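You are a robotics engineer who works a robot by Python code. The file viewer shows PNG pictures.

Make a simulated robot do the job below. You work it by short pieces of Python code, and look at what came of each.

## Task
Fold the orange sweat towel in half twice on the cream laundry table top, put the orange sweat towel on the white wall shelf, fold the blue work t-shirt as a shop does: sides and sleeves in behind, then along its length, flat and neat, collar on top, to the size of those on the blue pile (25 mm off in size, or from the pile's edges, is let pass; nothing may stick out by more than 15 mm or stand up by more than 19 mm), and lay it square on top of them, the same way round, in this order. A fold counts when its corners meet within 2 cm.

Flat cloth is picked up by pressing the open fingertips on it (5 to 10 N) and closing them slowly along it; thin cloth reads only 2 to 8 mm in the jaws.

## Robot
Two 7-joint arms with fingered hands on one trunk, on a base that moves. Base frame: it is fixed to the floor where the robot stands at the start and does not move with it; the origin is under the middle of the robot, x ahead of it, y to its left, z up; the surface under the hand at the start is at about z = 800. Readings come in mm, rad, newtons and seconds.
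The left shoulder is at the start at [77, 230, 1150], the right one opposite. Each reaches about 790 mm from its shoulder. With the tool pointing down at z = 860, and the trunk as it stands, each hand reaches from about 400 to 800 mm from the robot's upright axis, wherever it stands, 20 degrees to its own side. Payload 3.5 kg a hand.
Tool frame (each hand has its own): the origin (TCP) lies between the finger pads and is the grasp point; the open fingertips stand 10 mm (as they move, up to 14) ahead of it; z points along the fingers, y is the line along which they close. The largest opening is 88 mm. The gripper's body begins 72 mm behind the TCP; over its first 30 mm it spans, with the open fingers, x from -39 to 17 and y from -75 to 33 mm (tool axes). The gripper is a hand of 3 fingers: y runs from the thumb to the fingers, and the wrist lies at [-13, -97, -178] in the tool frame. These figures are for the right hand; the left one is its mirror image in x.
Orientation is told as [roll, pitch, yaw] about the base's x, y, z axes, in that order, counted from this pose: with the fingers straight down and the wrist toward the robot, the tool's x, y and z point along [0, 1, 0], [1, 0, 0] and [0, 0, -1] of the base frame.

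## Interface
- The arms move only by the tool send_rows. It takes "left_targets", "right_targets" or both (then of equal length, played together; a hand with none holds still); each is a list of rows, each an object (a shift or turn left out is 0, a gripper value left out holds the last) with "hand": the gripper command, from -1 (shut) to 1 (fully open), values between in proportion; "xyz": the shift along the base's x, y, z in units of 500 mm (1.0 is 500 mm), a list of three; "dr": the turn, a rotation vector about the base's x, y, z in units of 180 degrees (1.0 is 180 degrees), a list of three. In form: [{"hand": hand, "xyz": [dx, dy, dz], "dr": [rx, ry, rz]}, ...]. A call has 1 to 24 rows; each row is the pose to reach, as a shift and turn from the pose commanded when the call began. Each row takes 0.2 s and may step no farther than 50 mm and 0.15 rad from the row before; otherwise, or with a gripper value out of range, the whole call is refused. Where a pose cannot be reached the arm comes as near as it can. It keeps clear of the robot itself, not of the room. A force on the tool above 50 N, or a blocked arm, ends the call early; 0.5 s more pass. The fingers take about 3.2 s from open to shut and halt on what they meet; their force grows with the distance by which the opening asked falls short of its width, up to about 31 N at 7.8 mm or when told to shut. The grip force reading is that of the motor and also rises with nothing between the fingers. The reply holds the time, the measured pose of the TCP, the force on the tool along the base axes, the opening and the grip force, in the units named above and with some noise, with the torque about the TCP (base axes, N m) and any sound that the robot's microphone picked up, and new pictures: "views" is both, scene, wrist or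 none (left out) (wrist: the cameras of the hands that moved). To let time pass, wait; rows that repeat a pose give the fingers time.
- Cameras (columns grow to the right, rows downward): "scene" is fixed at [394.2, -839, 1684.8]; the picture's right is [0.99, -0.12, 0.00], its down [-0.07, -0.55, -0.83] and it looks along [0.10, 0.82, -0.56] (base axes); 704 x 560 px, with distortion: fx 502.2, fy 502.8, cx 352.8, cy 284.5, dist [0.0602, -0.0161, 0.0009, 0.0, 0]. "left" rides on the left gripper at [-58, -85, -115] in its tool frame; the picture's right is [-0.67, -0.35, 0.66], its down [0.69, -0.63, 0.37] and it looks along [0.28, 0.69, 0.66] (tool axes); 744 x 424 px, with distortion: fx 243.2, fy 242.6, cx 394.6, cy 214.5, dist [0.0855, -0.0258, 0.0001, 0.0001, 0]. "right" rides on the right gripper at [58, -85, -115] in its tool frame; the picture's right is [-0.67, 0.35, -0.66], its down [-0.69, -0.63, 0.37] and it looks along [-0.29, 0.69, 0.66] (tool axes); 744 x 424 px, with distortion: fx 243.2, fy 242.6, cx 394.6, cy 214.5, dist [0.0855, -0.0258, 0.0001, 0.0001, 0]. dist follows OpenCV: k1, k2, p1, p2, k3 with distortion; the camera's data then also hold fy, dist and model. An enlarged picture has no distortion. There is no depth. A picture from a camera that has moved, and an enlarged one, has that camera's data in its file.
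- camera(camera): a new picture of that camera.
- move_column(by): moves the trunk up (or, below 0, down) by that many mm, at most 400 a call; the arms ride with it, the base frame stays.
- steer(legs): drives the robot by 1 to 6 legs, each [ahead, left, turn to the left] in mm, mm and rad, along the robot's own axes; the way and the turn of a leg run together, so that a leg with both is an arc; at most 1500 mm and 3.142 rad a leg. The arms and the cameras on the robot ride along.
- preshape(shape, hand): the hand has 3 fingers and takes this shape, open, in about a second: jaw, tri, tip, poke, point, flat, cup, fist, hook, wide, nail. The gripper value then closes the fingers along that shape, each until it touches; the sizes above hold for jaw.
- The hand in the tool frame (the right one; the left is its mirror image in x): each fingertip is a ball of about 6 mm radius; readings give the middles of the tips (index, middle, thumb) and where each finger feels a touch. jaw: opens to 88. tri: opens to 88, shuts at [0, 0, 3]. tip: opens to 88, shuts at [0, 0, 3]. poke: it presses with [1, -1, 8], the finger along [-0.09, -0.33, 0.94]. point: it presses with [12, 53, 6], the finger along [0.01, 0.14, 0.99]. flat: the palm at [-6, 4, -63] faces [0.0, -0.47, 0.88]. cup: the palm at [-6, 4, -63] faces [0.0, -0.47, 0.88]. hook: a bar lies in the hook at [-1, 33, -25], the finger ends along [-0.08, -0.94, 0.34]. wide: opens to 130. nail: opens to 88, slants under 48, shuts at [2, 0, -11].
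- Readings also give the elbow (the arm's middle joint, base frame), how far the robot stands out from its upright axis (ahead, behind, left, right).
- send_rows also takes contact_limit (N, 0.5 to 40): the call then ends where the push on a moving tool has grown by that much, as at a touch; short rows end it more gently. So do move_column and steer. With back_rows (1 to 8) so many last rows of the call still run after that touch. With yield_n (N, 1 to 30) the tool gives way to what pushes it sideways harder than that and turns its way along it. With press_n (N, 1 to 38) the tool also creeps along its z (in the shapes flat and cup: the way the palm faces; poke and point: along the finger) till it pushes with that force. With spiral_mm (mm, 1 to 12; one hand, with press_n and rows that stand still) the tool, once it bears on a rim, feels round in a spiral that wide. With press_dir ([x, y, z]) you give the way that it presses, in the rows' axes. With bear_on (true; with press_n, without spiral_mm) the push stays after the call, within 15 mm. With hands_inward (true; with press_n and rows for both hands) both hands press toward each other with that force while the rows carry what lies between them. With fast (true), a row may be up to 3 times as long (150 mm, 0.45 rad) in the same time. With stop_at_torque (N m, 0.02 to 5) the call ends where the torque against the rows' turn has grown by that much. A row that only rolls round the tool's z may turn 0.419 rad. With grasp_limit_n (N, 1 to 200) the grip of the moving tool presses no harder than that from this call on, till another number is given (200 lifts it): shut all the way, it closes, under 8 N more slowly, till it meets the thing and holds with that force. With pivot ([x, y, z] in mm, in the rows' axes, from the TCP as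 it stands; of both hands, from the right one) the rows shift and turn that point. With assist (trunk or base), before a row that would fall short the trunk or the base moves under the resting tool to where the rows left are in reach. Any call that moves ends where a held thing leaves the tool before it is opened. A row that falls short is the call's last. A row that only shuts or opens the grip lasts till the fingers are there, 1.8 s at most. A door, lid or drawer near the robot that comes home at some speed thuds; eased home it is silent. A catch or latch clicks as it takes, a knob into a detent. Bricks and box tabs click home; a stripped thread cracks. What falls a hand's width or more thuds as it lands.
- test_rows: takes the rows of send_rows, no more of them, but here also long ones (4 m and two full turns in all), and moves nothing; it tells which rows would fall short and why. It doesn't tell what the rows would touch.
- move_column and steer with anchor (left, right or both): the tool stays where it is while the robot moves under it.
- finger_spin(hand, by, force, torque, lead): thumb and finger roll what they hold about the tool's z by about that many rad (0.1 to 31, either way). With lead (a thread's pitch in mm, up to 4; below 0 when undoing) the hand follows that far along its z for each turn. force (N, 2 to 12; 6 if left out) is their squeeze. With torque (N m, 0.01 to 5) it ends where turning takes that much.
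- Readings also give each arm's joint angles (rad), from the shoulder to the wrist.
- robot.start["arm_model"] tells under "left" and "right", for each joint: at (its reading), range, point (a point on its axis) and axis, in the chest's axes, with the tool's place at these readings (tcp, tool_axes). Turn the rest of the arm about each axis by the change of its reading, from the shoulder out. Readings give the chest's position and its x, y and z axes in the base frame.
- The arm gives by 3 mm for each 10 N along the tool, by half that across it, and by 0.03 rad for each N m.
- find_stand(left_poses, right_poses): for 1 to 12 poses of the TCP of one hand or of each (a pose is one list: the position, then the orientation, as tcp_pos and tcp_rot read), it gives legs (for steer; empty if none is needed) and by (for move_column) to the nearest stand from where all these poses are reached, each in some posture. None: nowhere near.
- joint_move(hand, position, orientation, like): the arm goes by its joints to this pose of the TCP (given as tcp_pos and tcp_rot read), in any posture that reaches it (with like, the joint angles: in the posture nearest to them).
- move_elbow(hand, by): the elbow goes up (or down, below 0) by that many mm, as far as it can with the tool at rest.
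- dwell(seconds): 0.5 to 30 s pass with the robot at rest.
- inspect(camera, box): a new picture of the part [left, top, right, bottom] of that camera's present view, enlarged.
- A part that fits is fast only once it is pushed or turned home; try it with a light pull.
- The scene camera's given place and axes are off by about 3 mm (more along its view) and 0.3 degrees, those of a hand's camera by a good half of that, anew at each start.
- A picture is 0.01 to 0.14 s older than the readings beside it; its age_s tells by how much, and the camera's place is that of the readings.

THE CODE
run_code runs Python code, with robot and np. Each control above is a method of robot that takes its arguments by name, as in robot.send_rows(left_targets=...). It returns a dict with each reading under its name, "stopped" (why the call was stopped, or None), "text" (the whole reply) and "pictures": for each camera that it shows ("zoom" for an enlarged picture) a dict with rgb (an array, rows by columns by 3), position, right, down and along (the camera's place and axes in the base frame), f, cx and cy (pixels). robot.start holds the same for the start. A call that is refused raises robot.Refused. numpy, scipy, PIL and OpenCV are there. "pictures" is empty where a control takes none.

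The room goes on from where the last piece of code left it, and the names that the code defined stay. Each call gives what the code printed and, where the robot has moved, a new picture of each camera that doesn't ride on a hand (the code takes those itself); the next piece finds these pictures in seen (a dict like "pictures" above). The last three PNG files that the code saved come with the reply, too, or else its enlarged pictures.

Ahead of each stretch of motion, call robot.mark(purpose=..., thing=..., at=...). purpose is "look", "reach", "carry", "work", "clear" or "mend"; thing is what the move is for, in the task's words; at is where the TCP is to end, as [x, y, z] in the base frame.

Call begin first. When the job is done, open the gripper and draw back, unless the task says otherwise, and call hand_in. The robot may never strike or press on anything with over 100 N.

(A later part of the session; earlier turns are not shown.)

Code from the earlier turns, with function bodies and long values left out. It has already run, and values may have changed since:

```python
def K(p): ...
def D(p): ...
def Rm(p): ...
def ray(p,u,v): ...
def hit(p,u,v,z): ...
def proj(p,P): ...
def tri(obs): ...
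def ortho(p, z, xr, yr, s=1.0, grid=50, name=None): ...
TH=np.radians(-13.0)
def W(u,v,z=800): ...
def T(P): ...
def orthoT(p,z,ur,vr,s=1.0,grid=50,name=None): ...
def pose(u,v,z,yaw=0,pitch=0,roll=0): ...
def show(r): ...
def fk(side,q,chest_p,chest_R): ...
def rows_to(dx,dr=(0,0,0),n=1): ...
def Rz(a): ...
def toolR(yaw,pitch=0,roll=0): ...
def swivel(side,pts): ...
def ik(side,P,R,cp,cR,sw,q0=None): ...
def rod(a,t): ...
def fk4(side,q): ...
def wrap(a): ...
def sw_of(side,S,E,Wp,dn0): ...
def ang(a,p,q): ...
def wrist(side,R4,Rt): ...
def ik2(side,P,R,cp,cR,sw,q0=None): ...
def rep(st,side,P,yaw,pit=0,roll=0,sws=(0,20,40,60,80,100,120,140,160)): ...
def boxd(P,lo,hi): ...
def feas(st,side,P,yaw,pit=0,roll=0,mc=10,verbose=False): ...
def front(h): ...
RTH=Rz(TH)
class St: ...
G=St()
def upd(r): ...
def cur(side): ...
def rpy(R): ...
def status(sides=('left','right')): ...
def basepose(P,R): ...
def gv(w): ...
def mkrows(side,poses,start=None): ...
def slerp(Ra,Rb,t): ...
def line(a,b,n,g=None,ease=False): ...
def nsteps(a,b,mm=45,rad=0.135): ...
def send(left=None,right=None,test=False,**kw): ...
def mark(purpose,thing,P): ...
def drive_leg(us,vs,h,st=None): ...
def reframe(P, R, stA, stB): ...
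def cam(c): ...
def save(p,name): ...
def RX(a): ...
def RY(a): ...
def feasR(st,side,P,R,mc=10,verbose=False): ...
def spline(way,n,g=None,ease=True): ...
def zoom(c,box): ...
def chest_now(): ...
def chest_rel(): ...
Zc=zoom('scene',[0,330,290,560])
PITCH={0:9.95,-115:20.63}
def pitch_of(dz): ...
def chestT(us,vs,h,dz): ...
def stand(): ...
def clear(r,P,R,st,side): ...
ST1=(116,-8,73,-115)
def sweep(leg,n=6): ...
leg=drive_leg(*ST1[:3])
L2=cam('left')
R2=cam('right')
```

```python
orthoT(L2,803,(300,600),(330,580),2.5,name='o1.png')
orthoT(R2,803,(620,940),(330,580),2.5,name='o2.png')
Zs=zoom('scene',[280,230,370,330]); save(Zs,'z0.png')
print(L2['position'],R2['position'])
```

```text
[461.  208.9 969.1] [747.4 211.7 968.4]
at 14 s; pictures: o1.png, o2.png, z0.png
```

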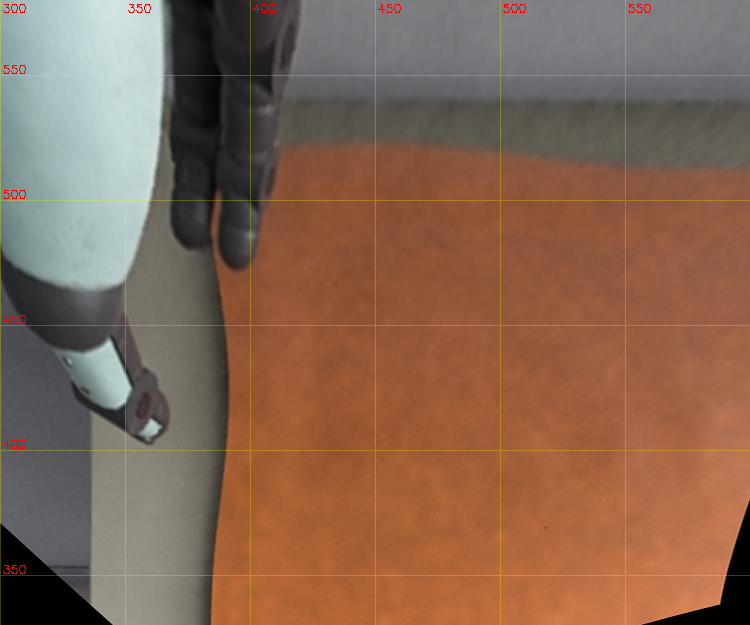

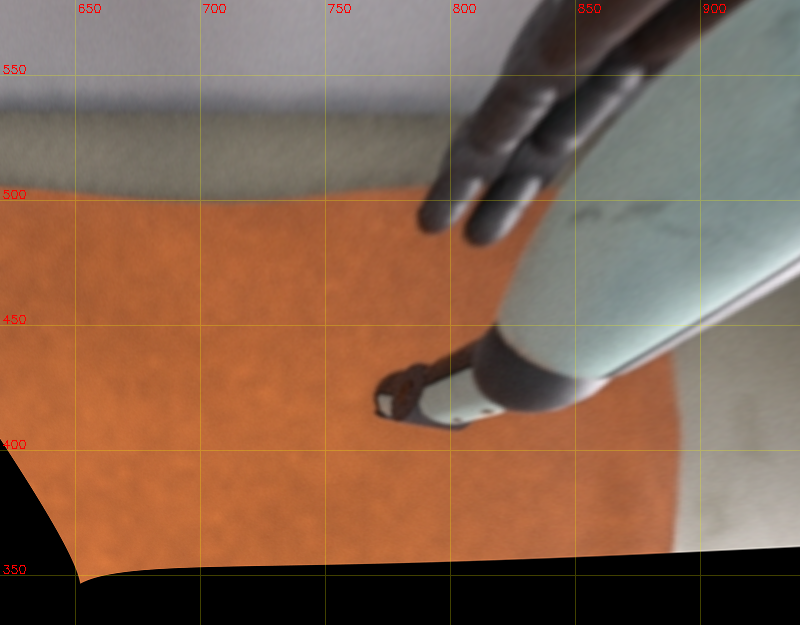

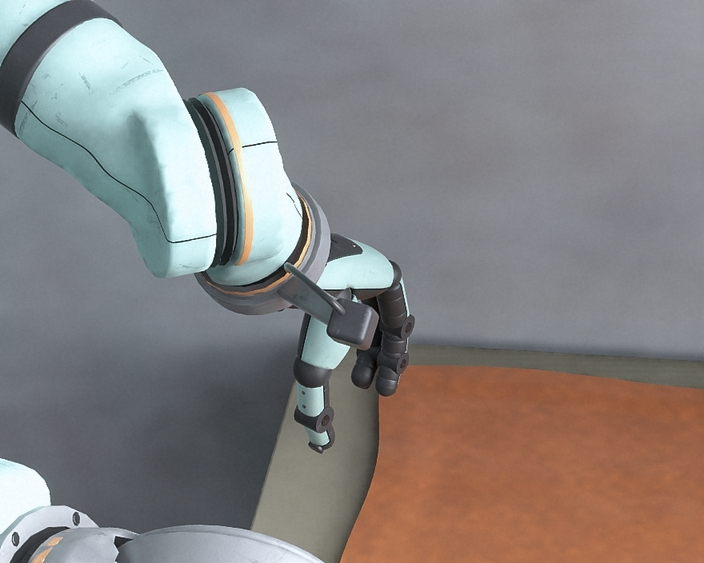

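```python
gL=(np.array([420,486,821.]),toolR(71)); gR=(np.array([833,470,821.]),toolR(69))
print(feasR(stand(),'left',*gL),feasR(stand(),'right',*gR))
pl=spline([cur('left'),(gL[0]+[-4,-8,14],gL[1]),gL],6); pr=spline([cur('right'),(gR[0]+[-8,-4,14],gR[1]),gR],6)
t=send(left=pl,right=pr,test=True)
if 'every row' in t['text']:
    mark('reach','orange sweat towel',gL[0]-[0,0,8])
    send(left=pl,right=pr); status()
    send(left=[cur('left')]*4,right=[cur('right')]*4,press_n=7); status(); print(G.r['text'])
    L3=cam('left'); R3=cam('right'); save(L3,'l.png'); save(R3,'r.png')
```

```text
[15, 30, 45, 60, 75, 90, 105, 120, 135, 150] [15, 30, 45, 60, 75, 90, 105, 120, 135]
every row is in reach
t 16.1 stopped None stand [ 114.8   -6.9   73.6 -115. ]
  left [420.4 486.4 820.9] rpy [-0.1  0.1 70.7] F [-0.5  0.9  1.8] w 41.4 gf 0.1 el [  97.  439. 1068.] q [ 2.21  0.28 -1.59  1.42  1.66 -1.56  2.13]
  right [833.1 469.3 820.5] rpy [ 0.   0.  69.1] F [ 3.  -0.4  0.8] w 41.7 gf 0.1 el [675. 121. 949.] q [ 1.03  1.35 -0.31  1.1   1.69 -1.35  0.35]
t 17.4 stopped None stand [ 114.8   -6.9   73.6 -115. ]
  left [420.4 486.3 816.3] rpy [-0.1  0.1 70.7] F [0.  0.4 2.2] w 41.4 gf 0.0 el [  98.  439. 1065.] q [ 2.2   0.27 -1.6   1.41  1.66 -1.56  2.13]
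  right [833.3 470.2 812.6] rpy [-0.1 -0.2 69.2] F [3.8 0.1 5.9] w 41.4 gf 0.0 el [674. 122. 945.] q [ 1.02  1.34 -0.31  1.1   1.67 -1.32  0.34]
time_s: 17.4
left_tcp_pos: [519.0, 379.3, 816.3]
left_tcp_rot: [-0.002, 0.002, 1.007]
left_force: [0.1, 0.4, 2.2]
left_mean force: [0.15, 0.74, 1.8]
left_torque: [-0.1, 0.12, 0.16]
left_grip_width: 41.4
left_gripper_force: 0.0
left_shape: jaw
left_fingertips: [[-4.7, 27.6, 4.5], [9.5, 27.3, 3.6], [0.2, -29.0, 1.1]]
left_joint angles: [2.201, 0.274, -1.595, 1.414, 1.655, -1.557, 2.133]
left_elbow: [194.0, 406.0, 1065.0]
right_tcp_pos: [917.7, 270.7, 812.6]
right_tcp_rot: [-0.002, -0.003, 0.981]
right_force: [3.7, -0.8, 5.9]
right_mean force: [3.35, -0.61, 2.36]
right_torque: [-0.03, 0.38, 0.24]
right_grip_width: 41.4
right_gripper_force: 0.0
right_shape: jaw
right_fingertips: [[4.6, 27.1, 3.4], [-8.6, 27.3, 2.8], [0.2, -26.9, 2.1]]
right_joint angles: [1.016, 1.335, -0.309, 1.096, 1.674, -1.323, 0.339]
right_elbow: [684.0, -33.0, 945.0]
left joints allow a turn about the tool's z of: [2.269, -0.175]
right joints allow a turn about the tool's z of: [1.745, -0.698]
trunk travel left (down, up): [-86.0, 369.0]
robot x, y, heading: [110.3, -32.5, 1.057]
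stands out: [710.0, 260.0, 300.0, 610.0]
chest position: [152.9, 36.8, 991.9]
chest axes: [[0.4591, 0.8155, -0.3523], [-0.8711, 0.4911, 0.0016], [0.1744, 0.3062, 0.9359]]
at 17 s; pictures: scene, l.png, r.png
```

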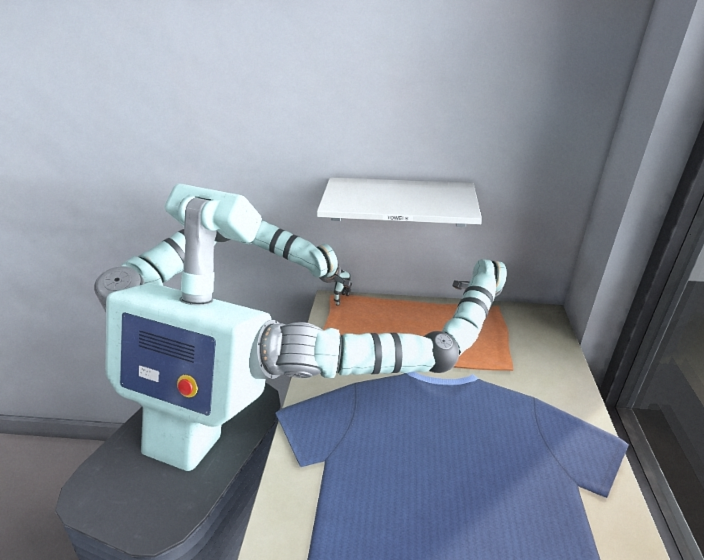

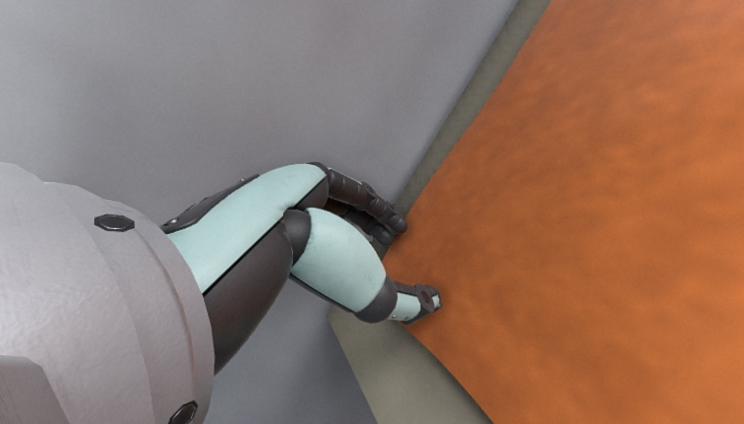

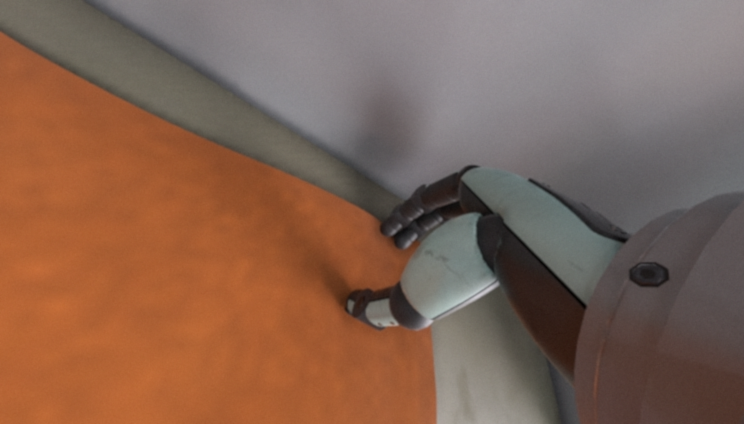

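```python
pl=[(cur('left')[0]-[0,0,2.5],toolR(71,-2.5))]*6; pr=[(cur('right')[0],toolR(69,-0.7))]*6
send(left=pl,right=pr,press_n=7); status(); print([ (k,v) for k,v in G.last.items() if 'tip' in k or 'touch' in k or 'mean' in k])
```

```text
t 19.1 stopped None stand [ 114.8   -6.9   73.6 -115. ]
  left [420.  486.2 813.7] rpy [ 0.  -2.3 71.1] F [1.4 0.7 7.6] w 42.0 gf 0.1 el [  99.  438. 1066.] q [ 2.2   0.27 -1.62  1.44  1.61 -1.56  2.18]
  right [833.3 470.2 812.6] rpy [ 0.2 -0.6 68.7] F [ 3.3 -0.1  6.5] w 42.3 gf 0.1 el [674. 120. 944.] q [ 1.01  1.34 -0.3   1.1   1.67 -1.31  0.35]
[('left_fingertips', [[-4.3, 26.6, 3.8], [9.5, 27.3, 3.6], [-0.1, -28.3, 2.8]]), ('right_fingertips', [[4.6, 27.1, 3.4], [-8.6, 27.3, 2.8], [-0.3, -26.4, 3.4]]), ('left_mean force', [1.24, 0.41, 6.32]), ('right_mean force', [3.0, -0.93, 6.66])]
at 19 s; pictures: scene
```

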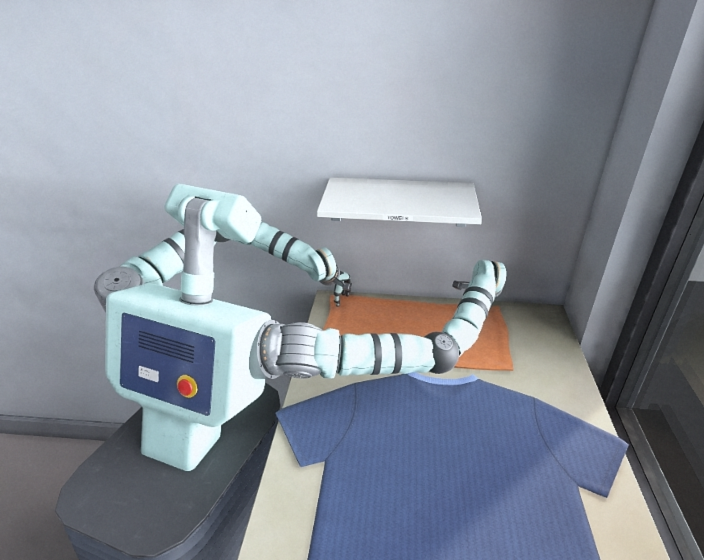

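```python
def pinch_rows(side,w0,shift,n=10,extra=3):
    # close from w0 to shut while the TCP shifts by 'shift' mm along the tool's y (level)
    P,R=cur(side); y=R[:,1].copy(); y[2]=0; y/=np.linalg.norm(y); out=[]
    for i in range(1,n+extra+1):
        t=min(1,i/n); out.append((P+y*shift*t,R,gv(w0*(1-t))))
    return out
mark('work','orange sweat towel',cur('left')[0]+[-6,-17,0])
send(left=pinch_rows('left',42,-18),right=pinch_rows('right',42,-18),press_n=7); status(); print([ (k,v) for k,v in G.last.items() if 'tip' in k or 'touch' in k or 'mean' in k]); print([l for l in G.r['text'].split('\n') if 'touch' in l or 'feel' in l])
save(zoom('left',[300,150,560,370]),'l.png'); save(zoom('right',[230,150,490,370]),'r.png'); save(zoom('scene',[300,250,530,390]),'z0.png')
```

```text
t 22.1 stopped None stand [ 114.8   -6.9   73.6 -115. ]
  left [413.8 469.8 811.7] rpy [ 0.  -2.5 71.1] F [0.1 3.2 7.4] w 9.0 gf 31.0 el [  98.  437. 1071.] q [ 2.22  0.27 -1.63  1.51  1.62 -1.58  2.26]
  right [825.9 453.3 812. ] rpy [ 0.2 -0.9 68.7] F [3.7 1.5 7. ] w 6.3 gf 31.3 el [679.  95. 948.] q [ 0.9   1.4  -0.27  1.22  1.7  -1.27  0.39]
[('left_fingertips', [[-5.3, 10.0, 2.0], [9.5, 9.4, 2.0], [-1.5, -4.7, 0.2]]), ('right_fingertips', [[4.8, 9.6, 3.0], [-9.0, 7.6, 2.0], [0.7, -4.8, 0.2]]), ('left_mean force', [1.54, 2.83, 7.53]), ('right_mean force', [3.56, 2.12, 7.74])]
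[]
at 22 s; pictures: scene, l.png, r.png, z0.png
```

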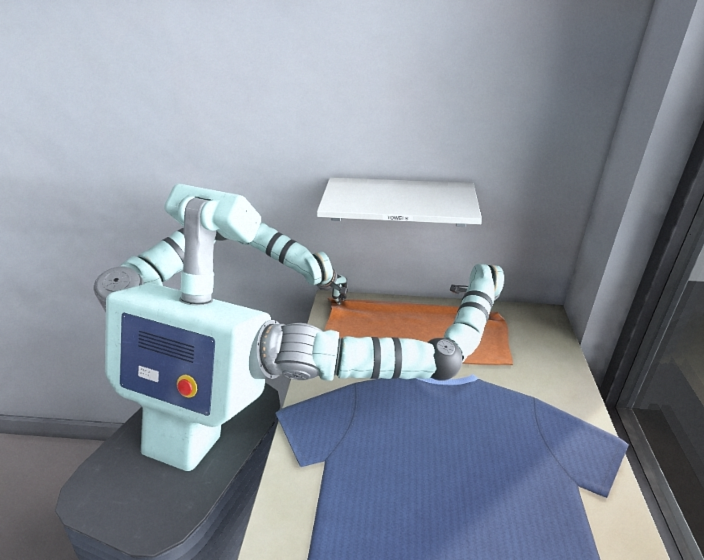

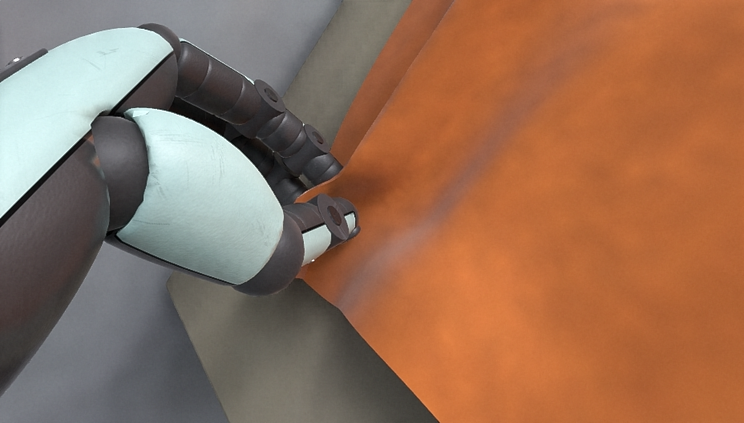

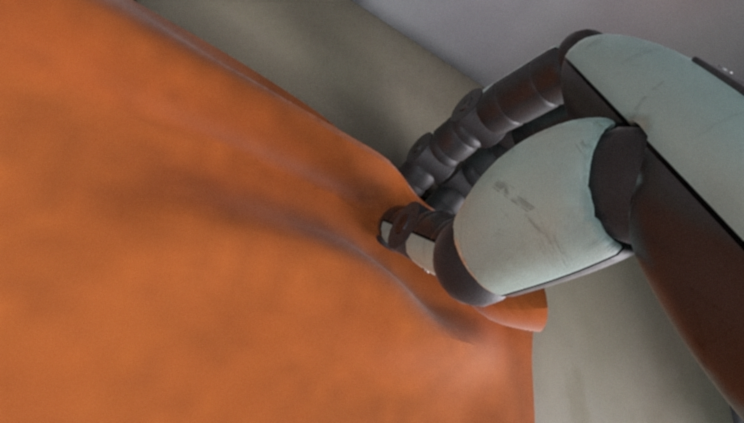

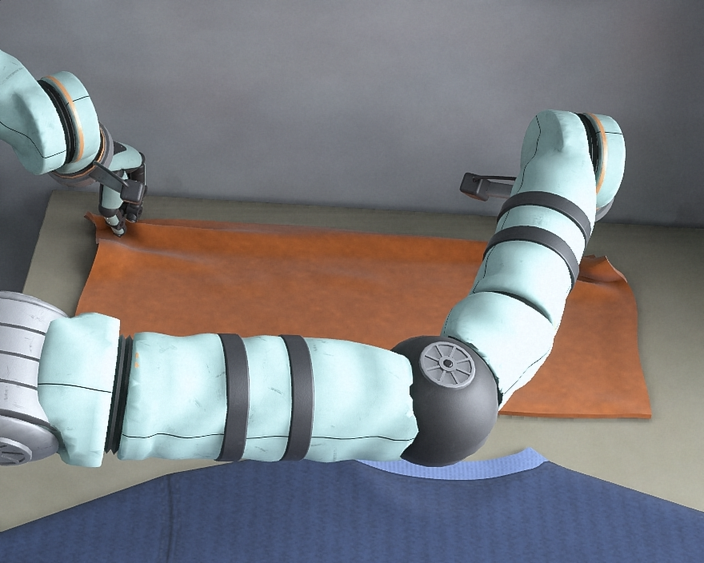

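```python
Zs=zoom('scene',[300,270,530,390]); orthoT(Zs,805,(330,930),(200,560),1.5,name='o1.png')
L0_,R0_=cur('left'),cur('right')
def arcpose(p,dv,dz,tilt,du=0): return (p[0]+[du,dv,dz],RX(tilt)@p[1])
pl=spline([L0_,arcpose(L0_,-10,30,4),arcpose(L0_,-40,62,12)],7); pr=spline([R0_,arcpose(R0_,-10,30,4),arcpose(R0_,-40,62,12)],7)
t=send(left=pl,right=pr,test=True)
if 'every row' in t['text']:
    mark('work','orange sweat towel',pl[-1][0])
    send(left=pl,right=pr); status()
    L4=cam('left'); R4=cam('right'); save(np.vstack([L4['rgb'],R4['rgb']]),'l.png'); save(zoom('scene',[300,250,530,390]),'z0.png')
```

```text
every row is in reach
t 24.0 stopped None stand [ 114.8   -6.9   73.6 -115. ]
  left [414.3 429.8 871.2] rpy [  3.9 -14.   70.7] F [0.2 0.3 1.2] w 4.8 gf 30.9 el [ 117.  400. 1128.] q [ 2.44  0.22 -1.65  1.64  1.72 -1.77  2.5 ]
  right [826.7 413.9 870.3] rpy [  4.6 -11.6  68.2] F [ 0.8 -0.3 -1.7] w 6.0 gf 30.9 el [683.  21. 985.] q [ 0.42  1.6   0.11  1.42  1.85 -1.02  0.34]
at 24 s; pictures: scene, o1.png, l.png, z0.png
```

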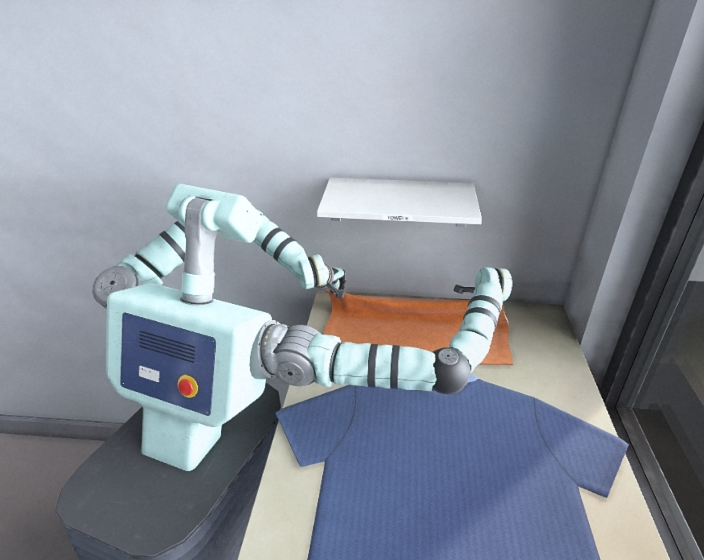

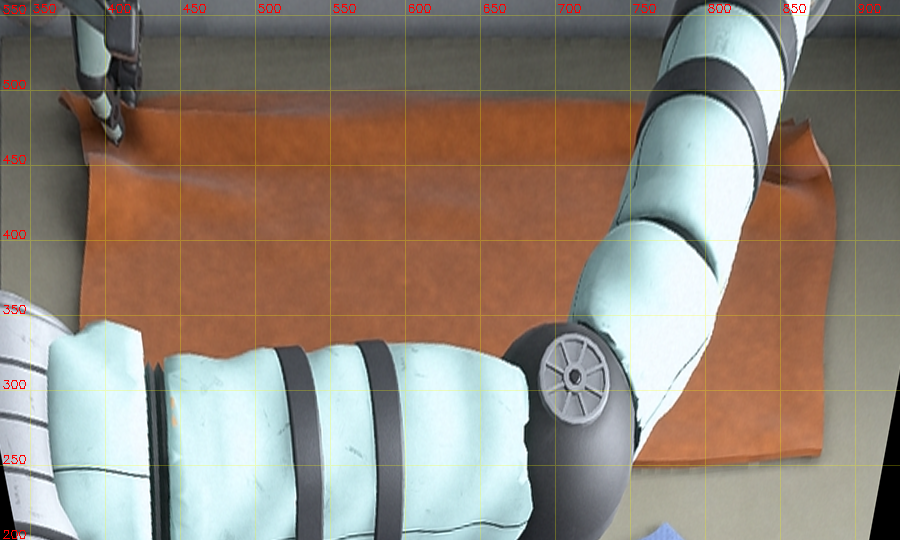

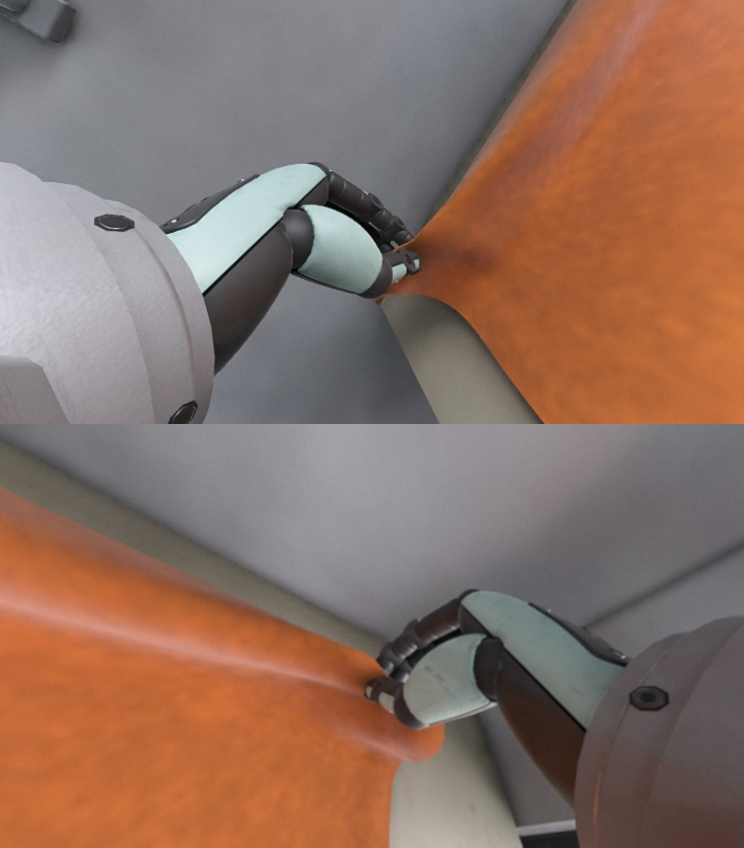

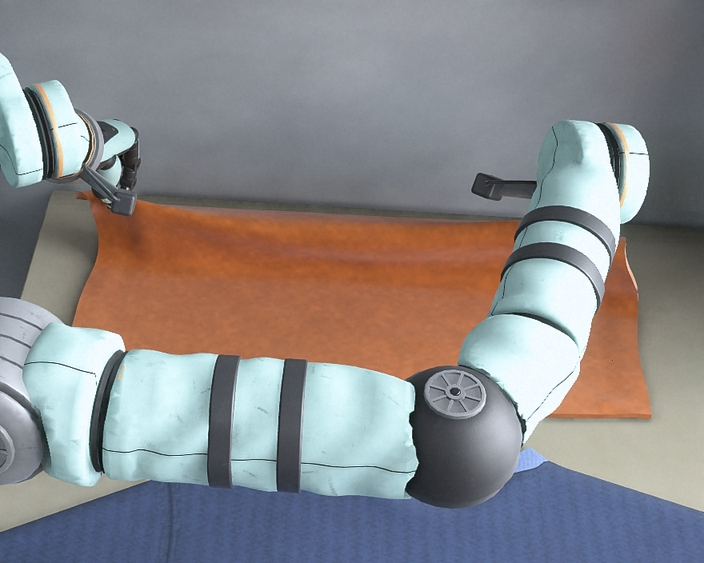

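```python
st=stand()
for dv in (-50,-70,-90):
    s2=(st[0],st[1]+dv,st[2],st[3])
    for tilt in (20,28):
        print(dv,tilt,feasR(s2,'left',(414,325,822),RX(tilt)@toolR(71,-2.5)),feasR(s2,'right',(826,318,822),RX(tilt)@toolR(69)))
print(swivel('left',fk('left',G.last['left_joint angles'],*chest_now())[2]),swivel('right',fk('right',G.last['right_joint angles'],*chest_now())[2]))
print(np.round(T(hit(zoom('scene',[300,250,530,390]),651,415,805))))
```

```text
-50 20 [30, 105, 120, 135, 150] [60, 75, 90, 105, 120]
-50 28 [30, 135, 150] [75, 90, 105]
-70 20 [30, 90, 105, 120, 135, 150] [60, 75, 90, 105, 120, 135, 150]
-70 28 [30, 45, 120, 135, 150] [75, 90, 105, 135, 150]
-90 20 [30, 45, 60, 75, 90, 105, 120, 135, 150] [60, 75, 90, 105, 120, 150]
-90 28 [30, 45, 60, 75, 90, 105, 120, 135, 150] [75, 90, 105, 135, 150]
125.20974726568367 83.25084652863765
[878. 260. 805.]
at 24 s; pictures: 073_zoom.png
```

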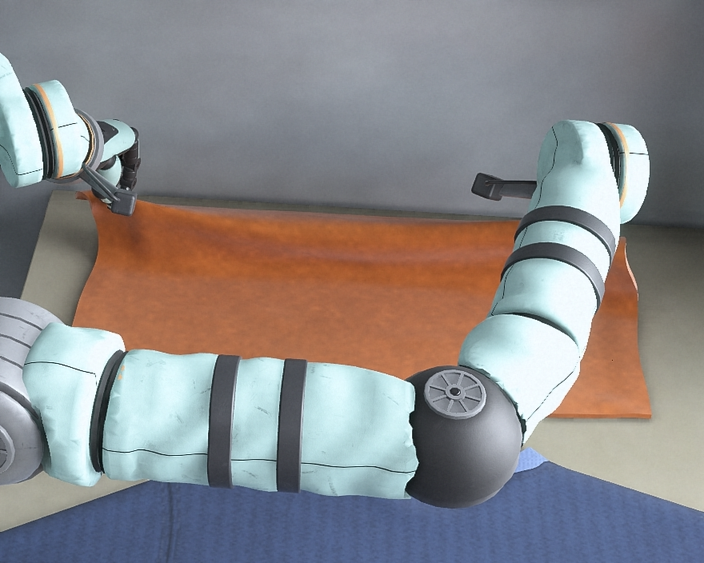

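```python
st=stand(); leg=drive_leg(st[0],st[1]-70,st[2])
mark('work','orange sweat towel',cur('left')[0]+[0,-70,0])
r=upd(robot.steer(legs=[leg])); status()
L5=cam('left'); R5=cam('right'); save(np.vstack([L5['rgb'],R5['rgb']]),'l.png'); Zs=zoom('scene',[300,250,530,390]); save(Zs,'z0.png')
a=orthoT(L5,805,(320,600),(220,560),2); b=orthoT(R5,805,(660,940),(220,560),2); save(np.hstack([a,b]),'o1.png')
```

```text
t 27.0 stopped None stand [ 120.3  -76.    73.8 -115. ]
  left [414.  361.8 870.1] rpy [  3.9 -13.8  70.7] F [0.5 0.6 0.8] w 4.2 gf 31.6 el [ 112.  360. 1059.] q [ 2.18  0.21 -1.4   1.63  1.65 -2.13  2.53]
  right [826.  346.2 869.5] rpy [  4.6 -11.4  68.3] F [ 0.4 -0.  -0.3] w 6.0 gf 30.7 el [682. -48. 985.] q [ 0.42  1.6   0.11  1.42  1.85 -1.02  0.34]
at 27 s; pictures: scene, l.png, z0.png, o1.png
```

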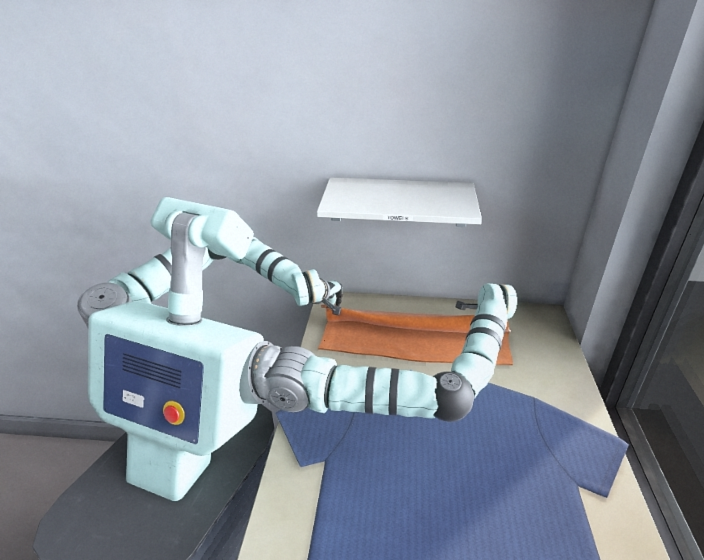

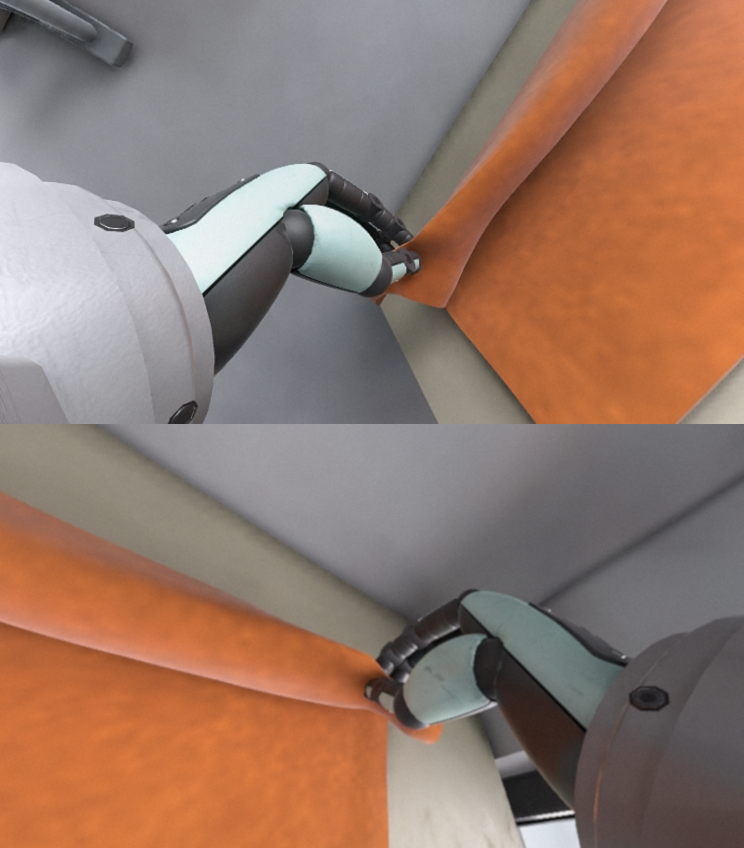

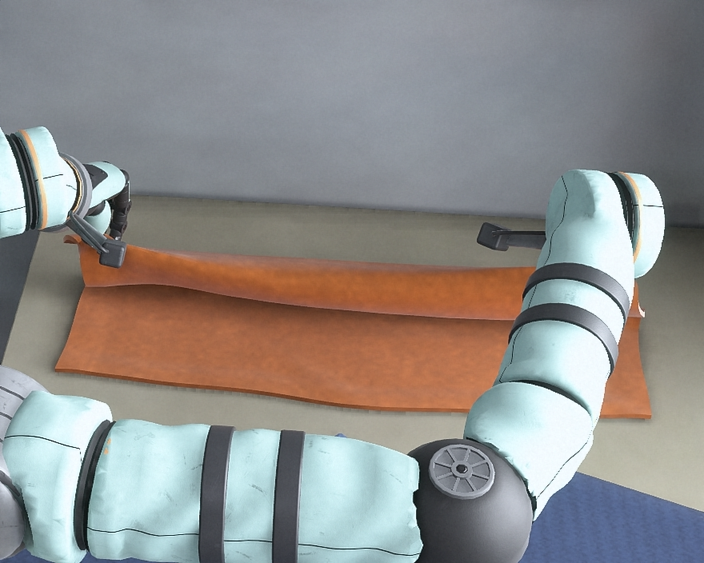

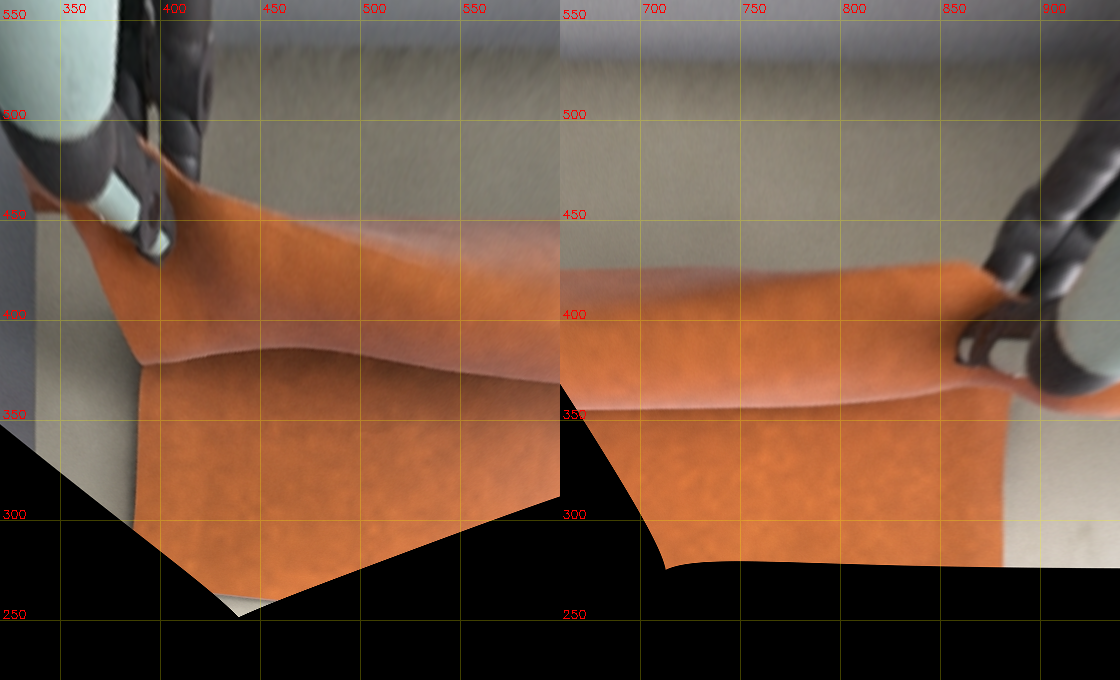

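```python
print(T(hit(Zs,56,370,805)),T(hit(Zs,651,415,805)))
eL=(np.array([417,319,826.]),RX(27)@toolR(71,-2.5)); eR=(np.array([827,308,826.]),RX(27)@toolR(69))
pl=spline([cur('left'),((415,335,855),slerp(cur('left')[1],eL[1],0.5)),eL],7); pr=spline([cur('right'),((826,322,855),slerp(cur('right')[1],eR[1],0.5)),eR],7)
t=send(left=pl,right=pr,test=True)
if 'every row' in t['text']:
    mark('work','orange sweat towel',eL[0])
    send(left=pl,right=pr); status()
    L5=cam('left'); R5=cam('right'); save(np.vstack([L5['rgb'],R5['rgb']]),'l.png'); Zs=zoom('scene',[300,250,530,390]); save(Zs,'z0.png')
    a=orthoT(L5,805,(320,600),(220,560),2); b=orthoT(R5,805,(660,940),(220,560),2); save(np.hstack([a,b]),'o1.png')
```

```text
[378.2440038  264.96354437 805.        ] [877.55931654 260.11066055 805.        ]
every row is in reach
t 29.8 stopped None stand [ 120.3  -75.8   73.8 -115. ]
  left [417.1 318.  826.4] rpy [  9.7 -27.8  68.3] F [-0.2 -0.6  1.9] w 3.6 gf 30.9 el [150. 334. 985.] q [ 2.   -0.01 -1.44  1.66  1.65 -2.69  2.95]
  right [826.6 306.3 826.6] rpy [ 10.4 -25.4  66.8] F [ 2.6  0.3 -1.4] w 5.4 gf 31.0 el [ 662. -110.  901.] q [ 0.05  1.28  0.52  1.57  1.74 -0.78  0.11]
at 30 s; pictures: scene, l.png, z0.png, o1.png
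```

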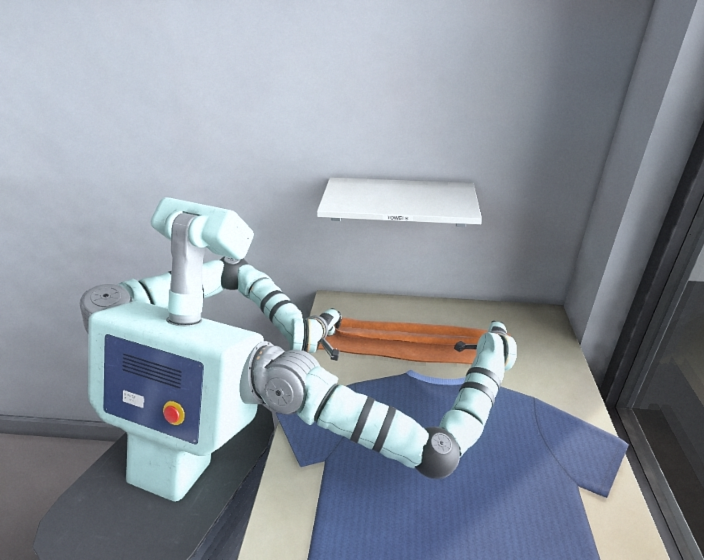

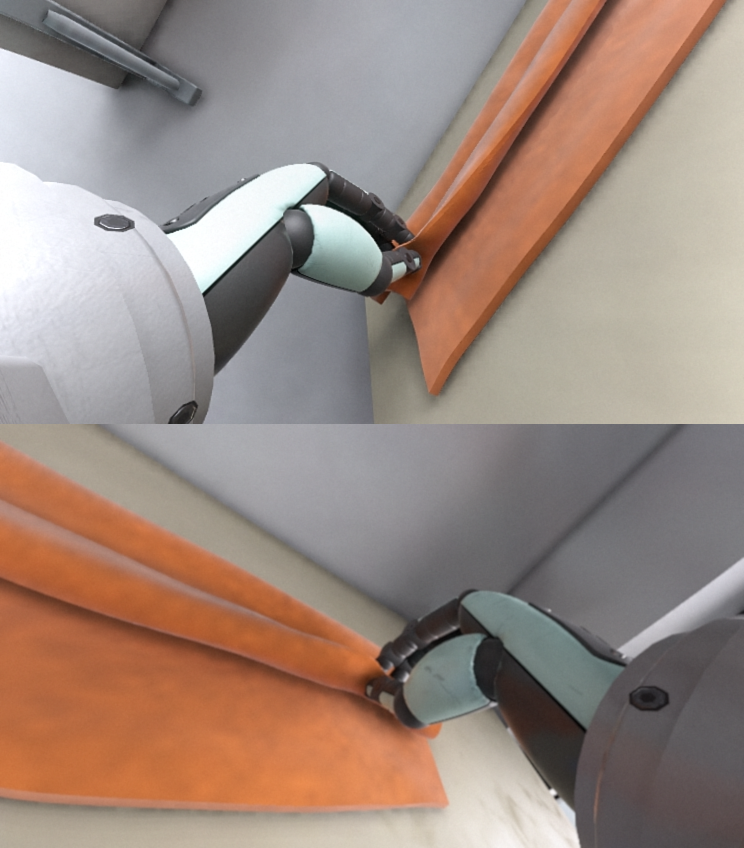

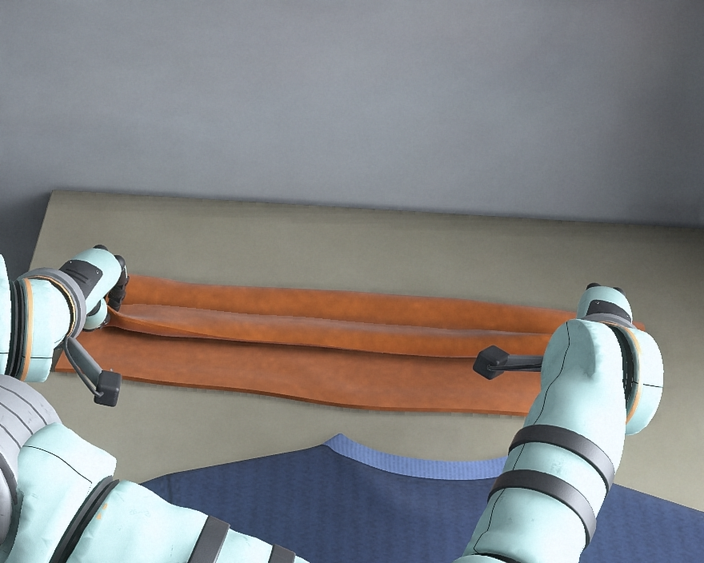

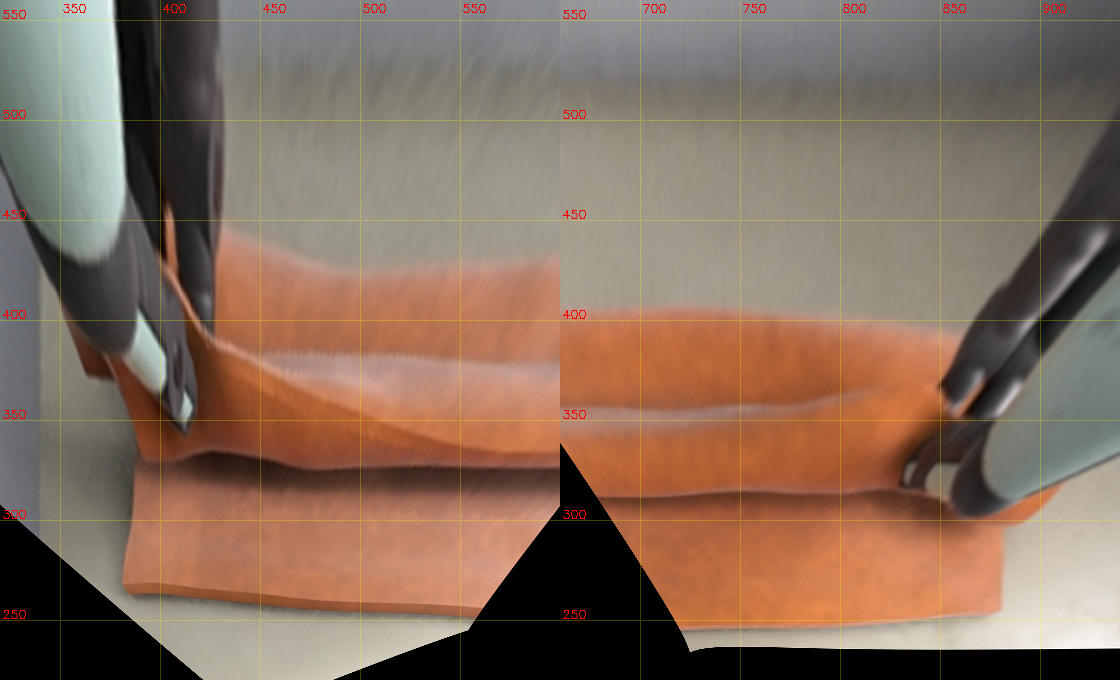

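```python
print(T(L5['position']),T(R5['position']))
orthoT(Zs,815,(330,930),(220,450),1.8,name='o1.png')
save(zoom('left',[360,60,640,330]),'l.png'); save(zoom('right',[180,130,480,400]),'r.png')
```

```text
[441.89242517 175.29701817 878.6       ] [742.55708671 201.7087826  902.2       ]
at 30 s; pictures: o1.png, l.png, r.png
```

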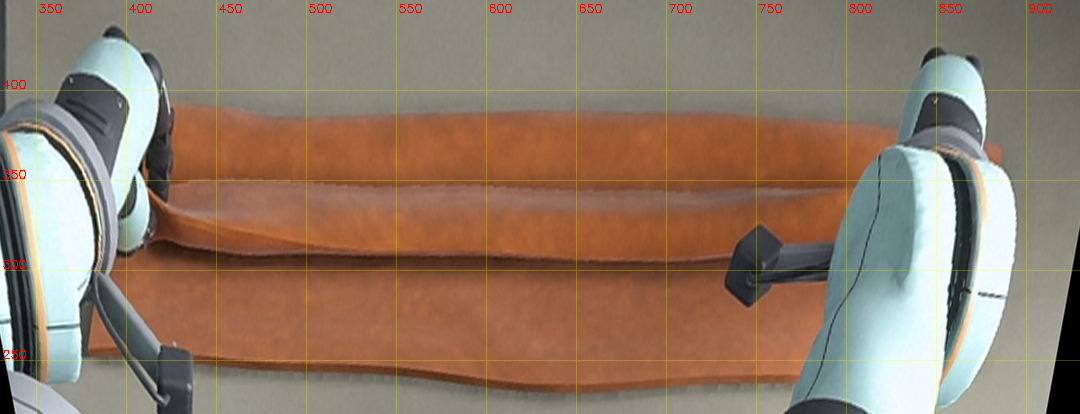

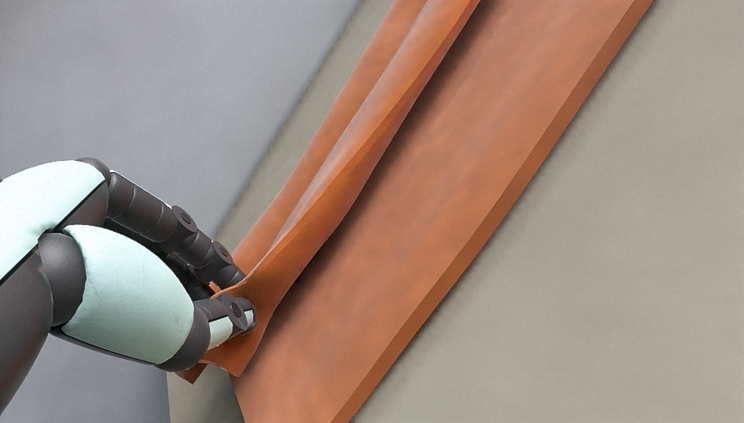

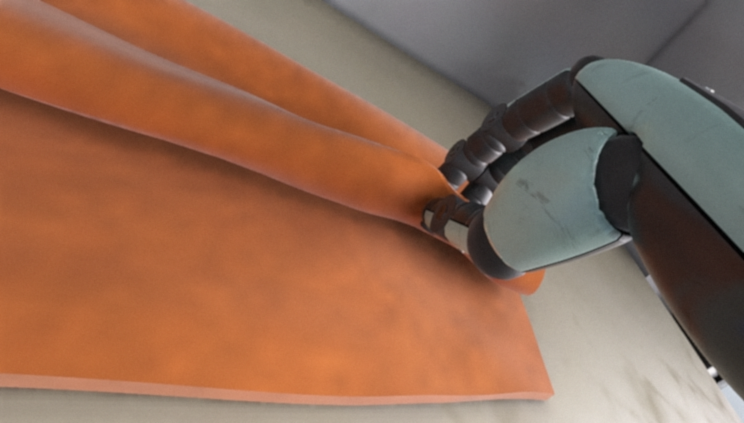

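```python
def ftip(w): return np.array([0,w/2+6.3,3.0])
def ttip(w): return np.array([0,-w/2-6.3,2.0])
def open_rows(side,w1,R1,n,keep='fingers',move=(0,0,0),w0=None):
    P,R=cur(side); w0=G.last[side+'_grip_width'] if w0 is None else w0
    f=ftip if keep=='fingers' else ttip; X=P+R@f(w0); out=[]
    for i in range(1,n+1):
        t=i/n; w=w0+(w1-w0)*t; Rt=slerp(R,R1,t)
        out.append((X+np.array(move)*t-Rt@f(w),Rt,gv(w)))
    return out
pl=open_rows('left',46,toolR(71,-3),9); pr=open_rows('right',46,toolR(69,-3),9)
print(np.round(pl[-1][0]),np.round(pr[-1][0]))
t=send(left=pl,right=pr,test=True)
if 'every row' in t['text']:
    mark('work','orange sweat towel',pl[-1][0])
    send(left=pl,right=pr); status()
    L5=cam('left'); R5=cam('right'); save(np.vstack([L5['rgb'],R5['rgb']]),'l.png'); Zs=zoom('scene',[300,250,530,390]); save(Zs,'z0.png')
```

```text
[410. 298. 829.] [819. 288. 829.]
every row is in reach
t 32.1 stopped None stand [ 120.3  -75.8   73.8 -115. ]
  left [410.  298.5 829.2] rpy [ 0.1 -3.1 71. ] F [-0.4 -0.3  1.9] w 43.8 gf 0.1 el [ 122.  360. 1003.] q [ 2.    0.12 -1.28  1.69  1.73 -2.27  2.67]
  right [820.  288.6 829.2] rpy [-0.1 -2.9 69. ] F [ 2.8  0.3 -1.1] w 44.4 gf 0.0 el [678. -82. 995.] q [ 0.04  1.62  0.35  1.52  1.84 -1.06  0.37]
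at 32 s; pictures: scene, l.png, z0.png
```

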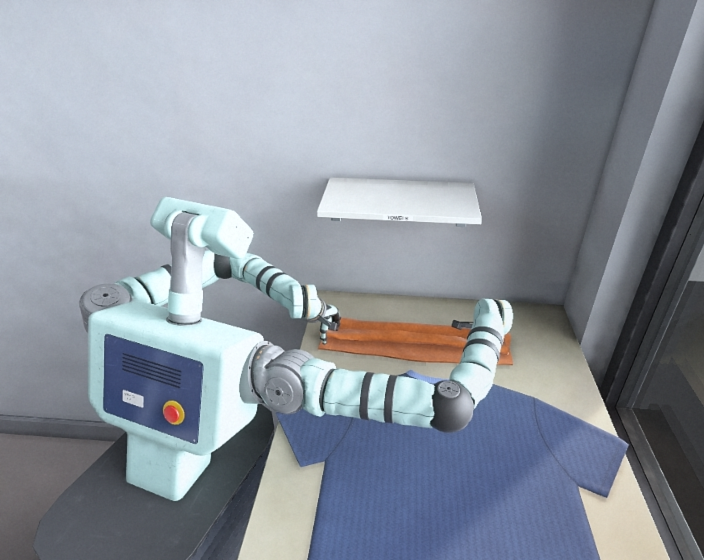

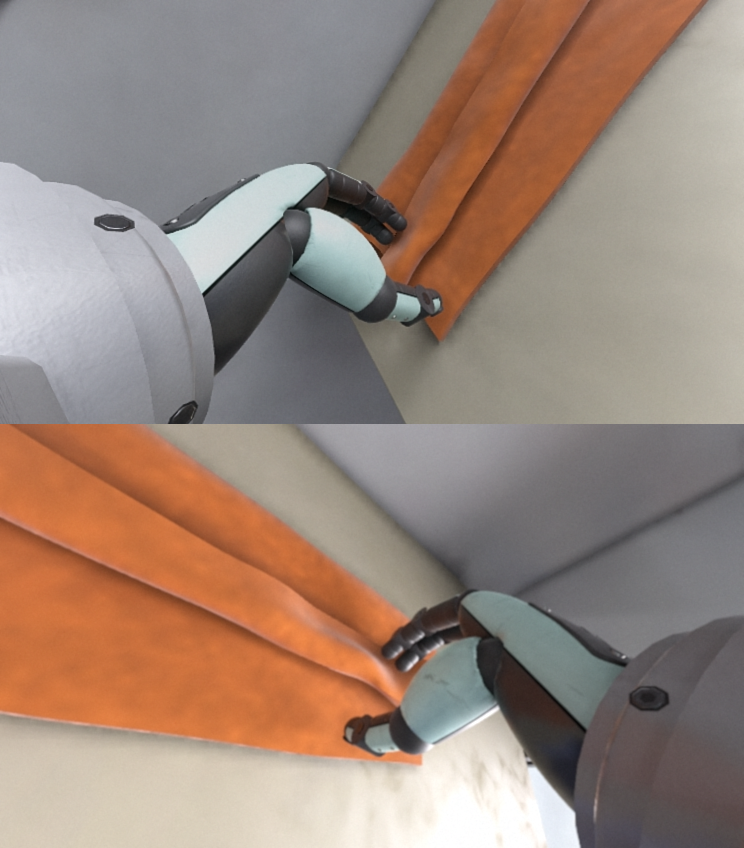

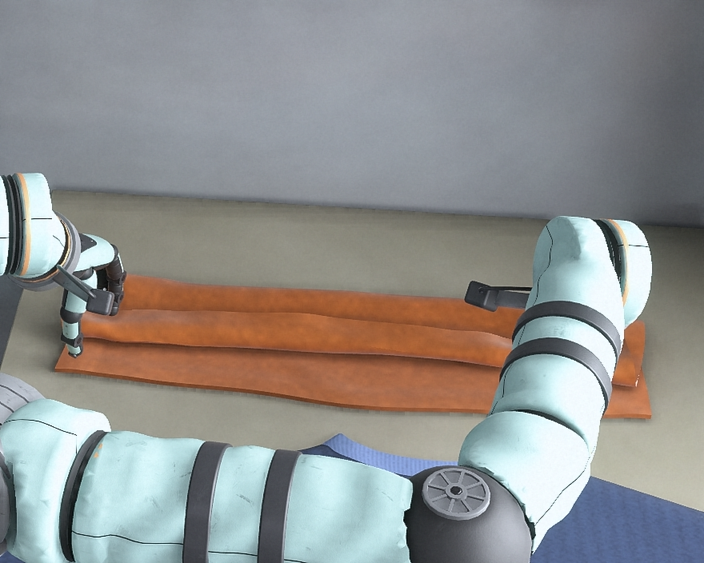

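```python
a=orthoT(Zs,815,(330,930),(220,420),1.8)
b=np.hstack([orthoT(L5,815,(330,630),(220,420),1.8),orthoT(R5,815,(630,930),(220,420),1.8)])
save(np.vstack([a,b]),'o1.png')
save(zoom('left',[340,130,560,350]),'l.png'); save(zoom('right',[230,130,470,370]),'r.png')
print(T(L5['position']),T(R5['position']))
```

```text
[434.77764343 193.66737148 939.7       ] [733.30564601 225.33315232 939.6       ]
at 32 s; pictures: o1.png, l.png, r.png
```

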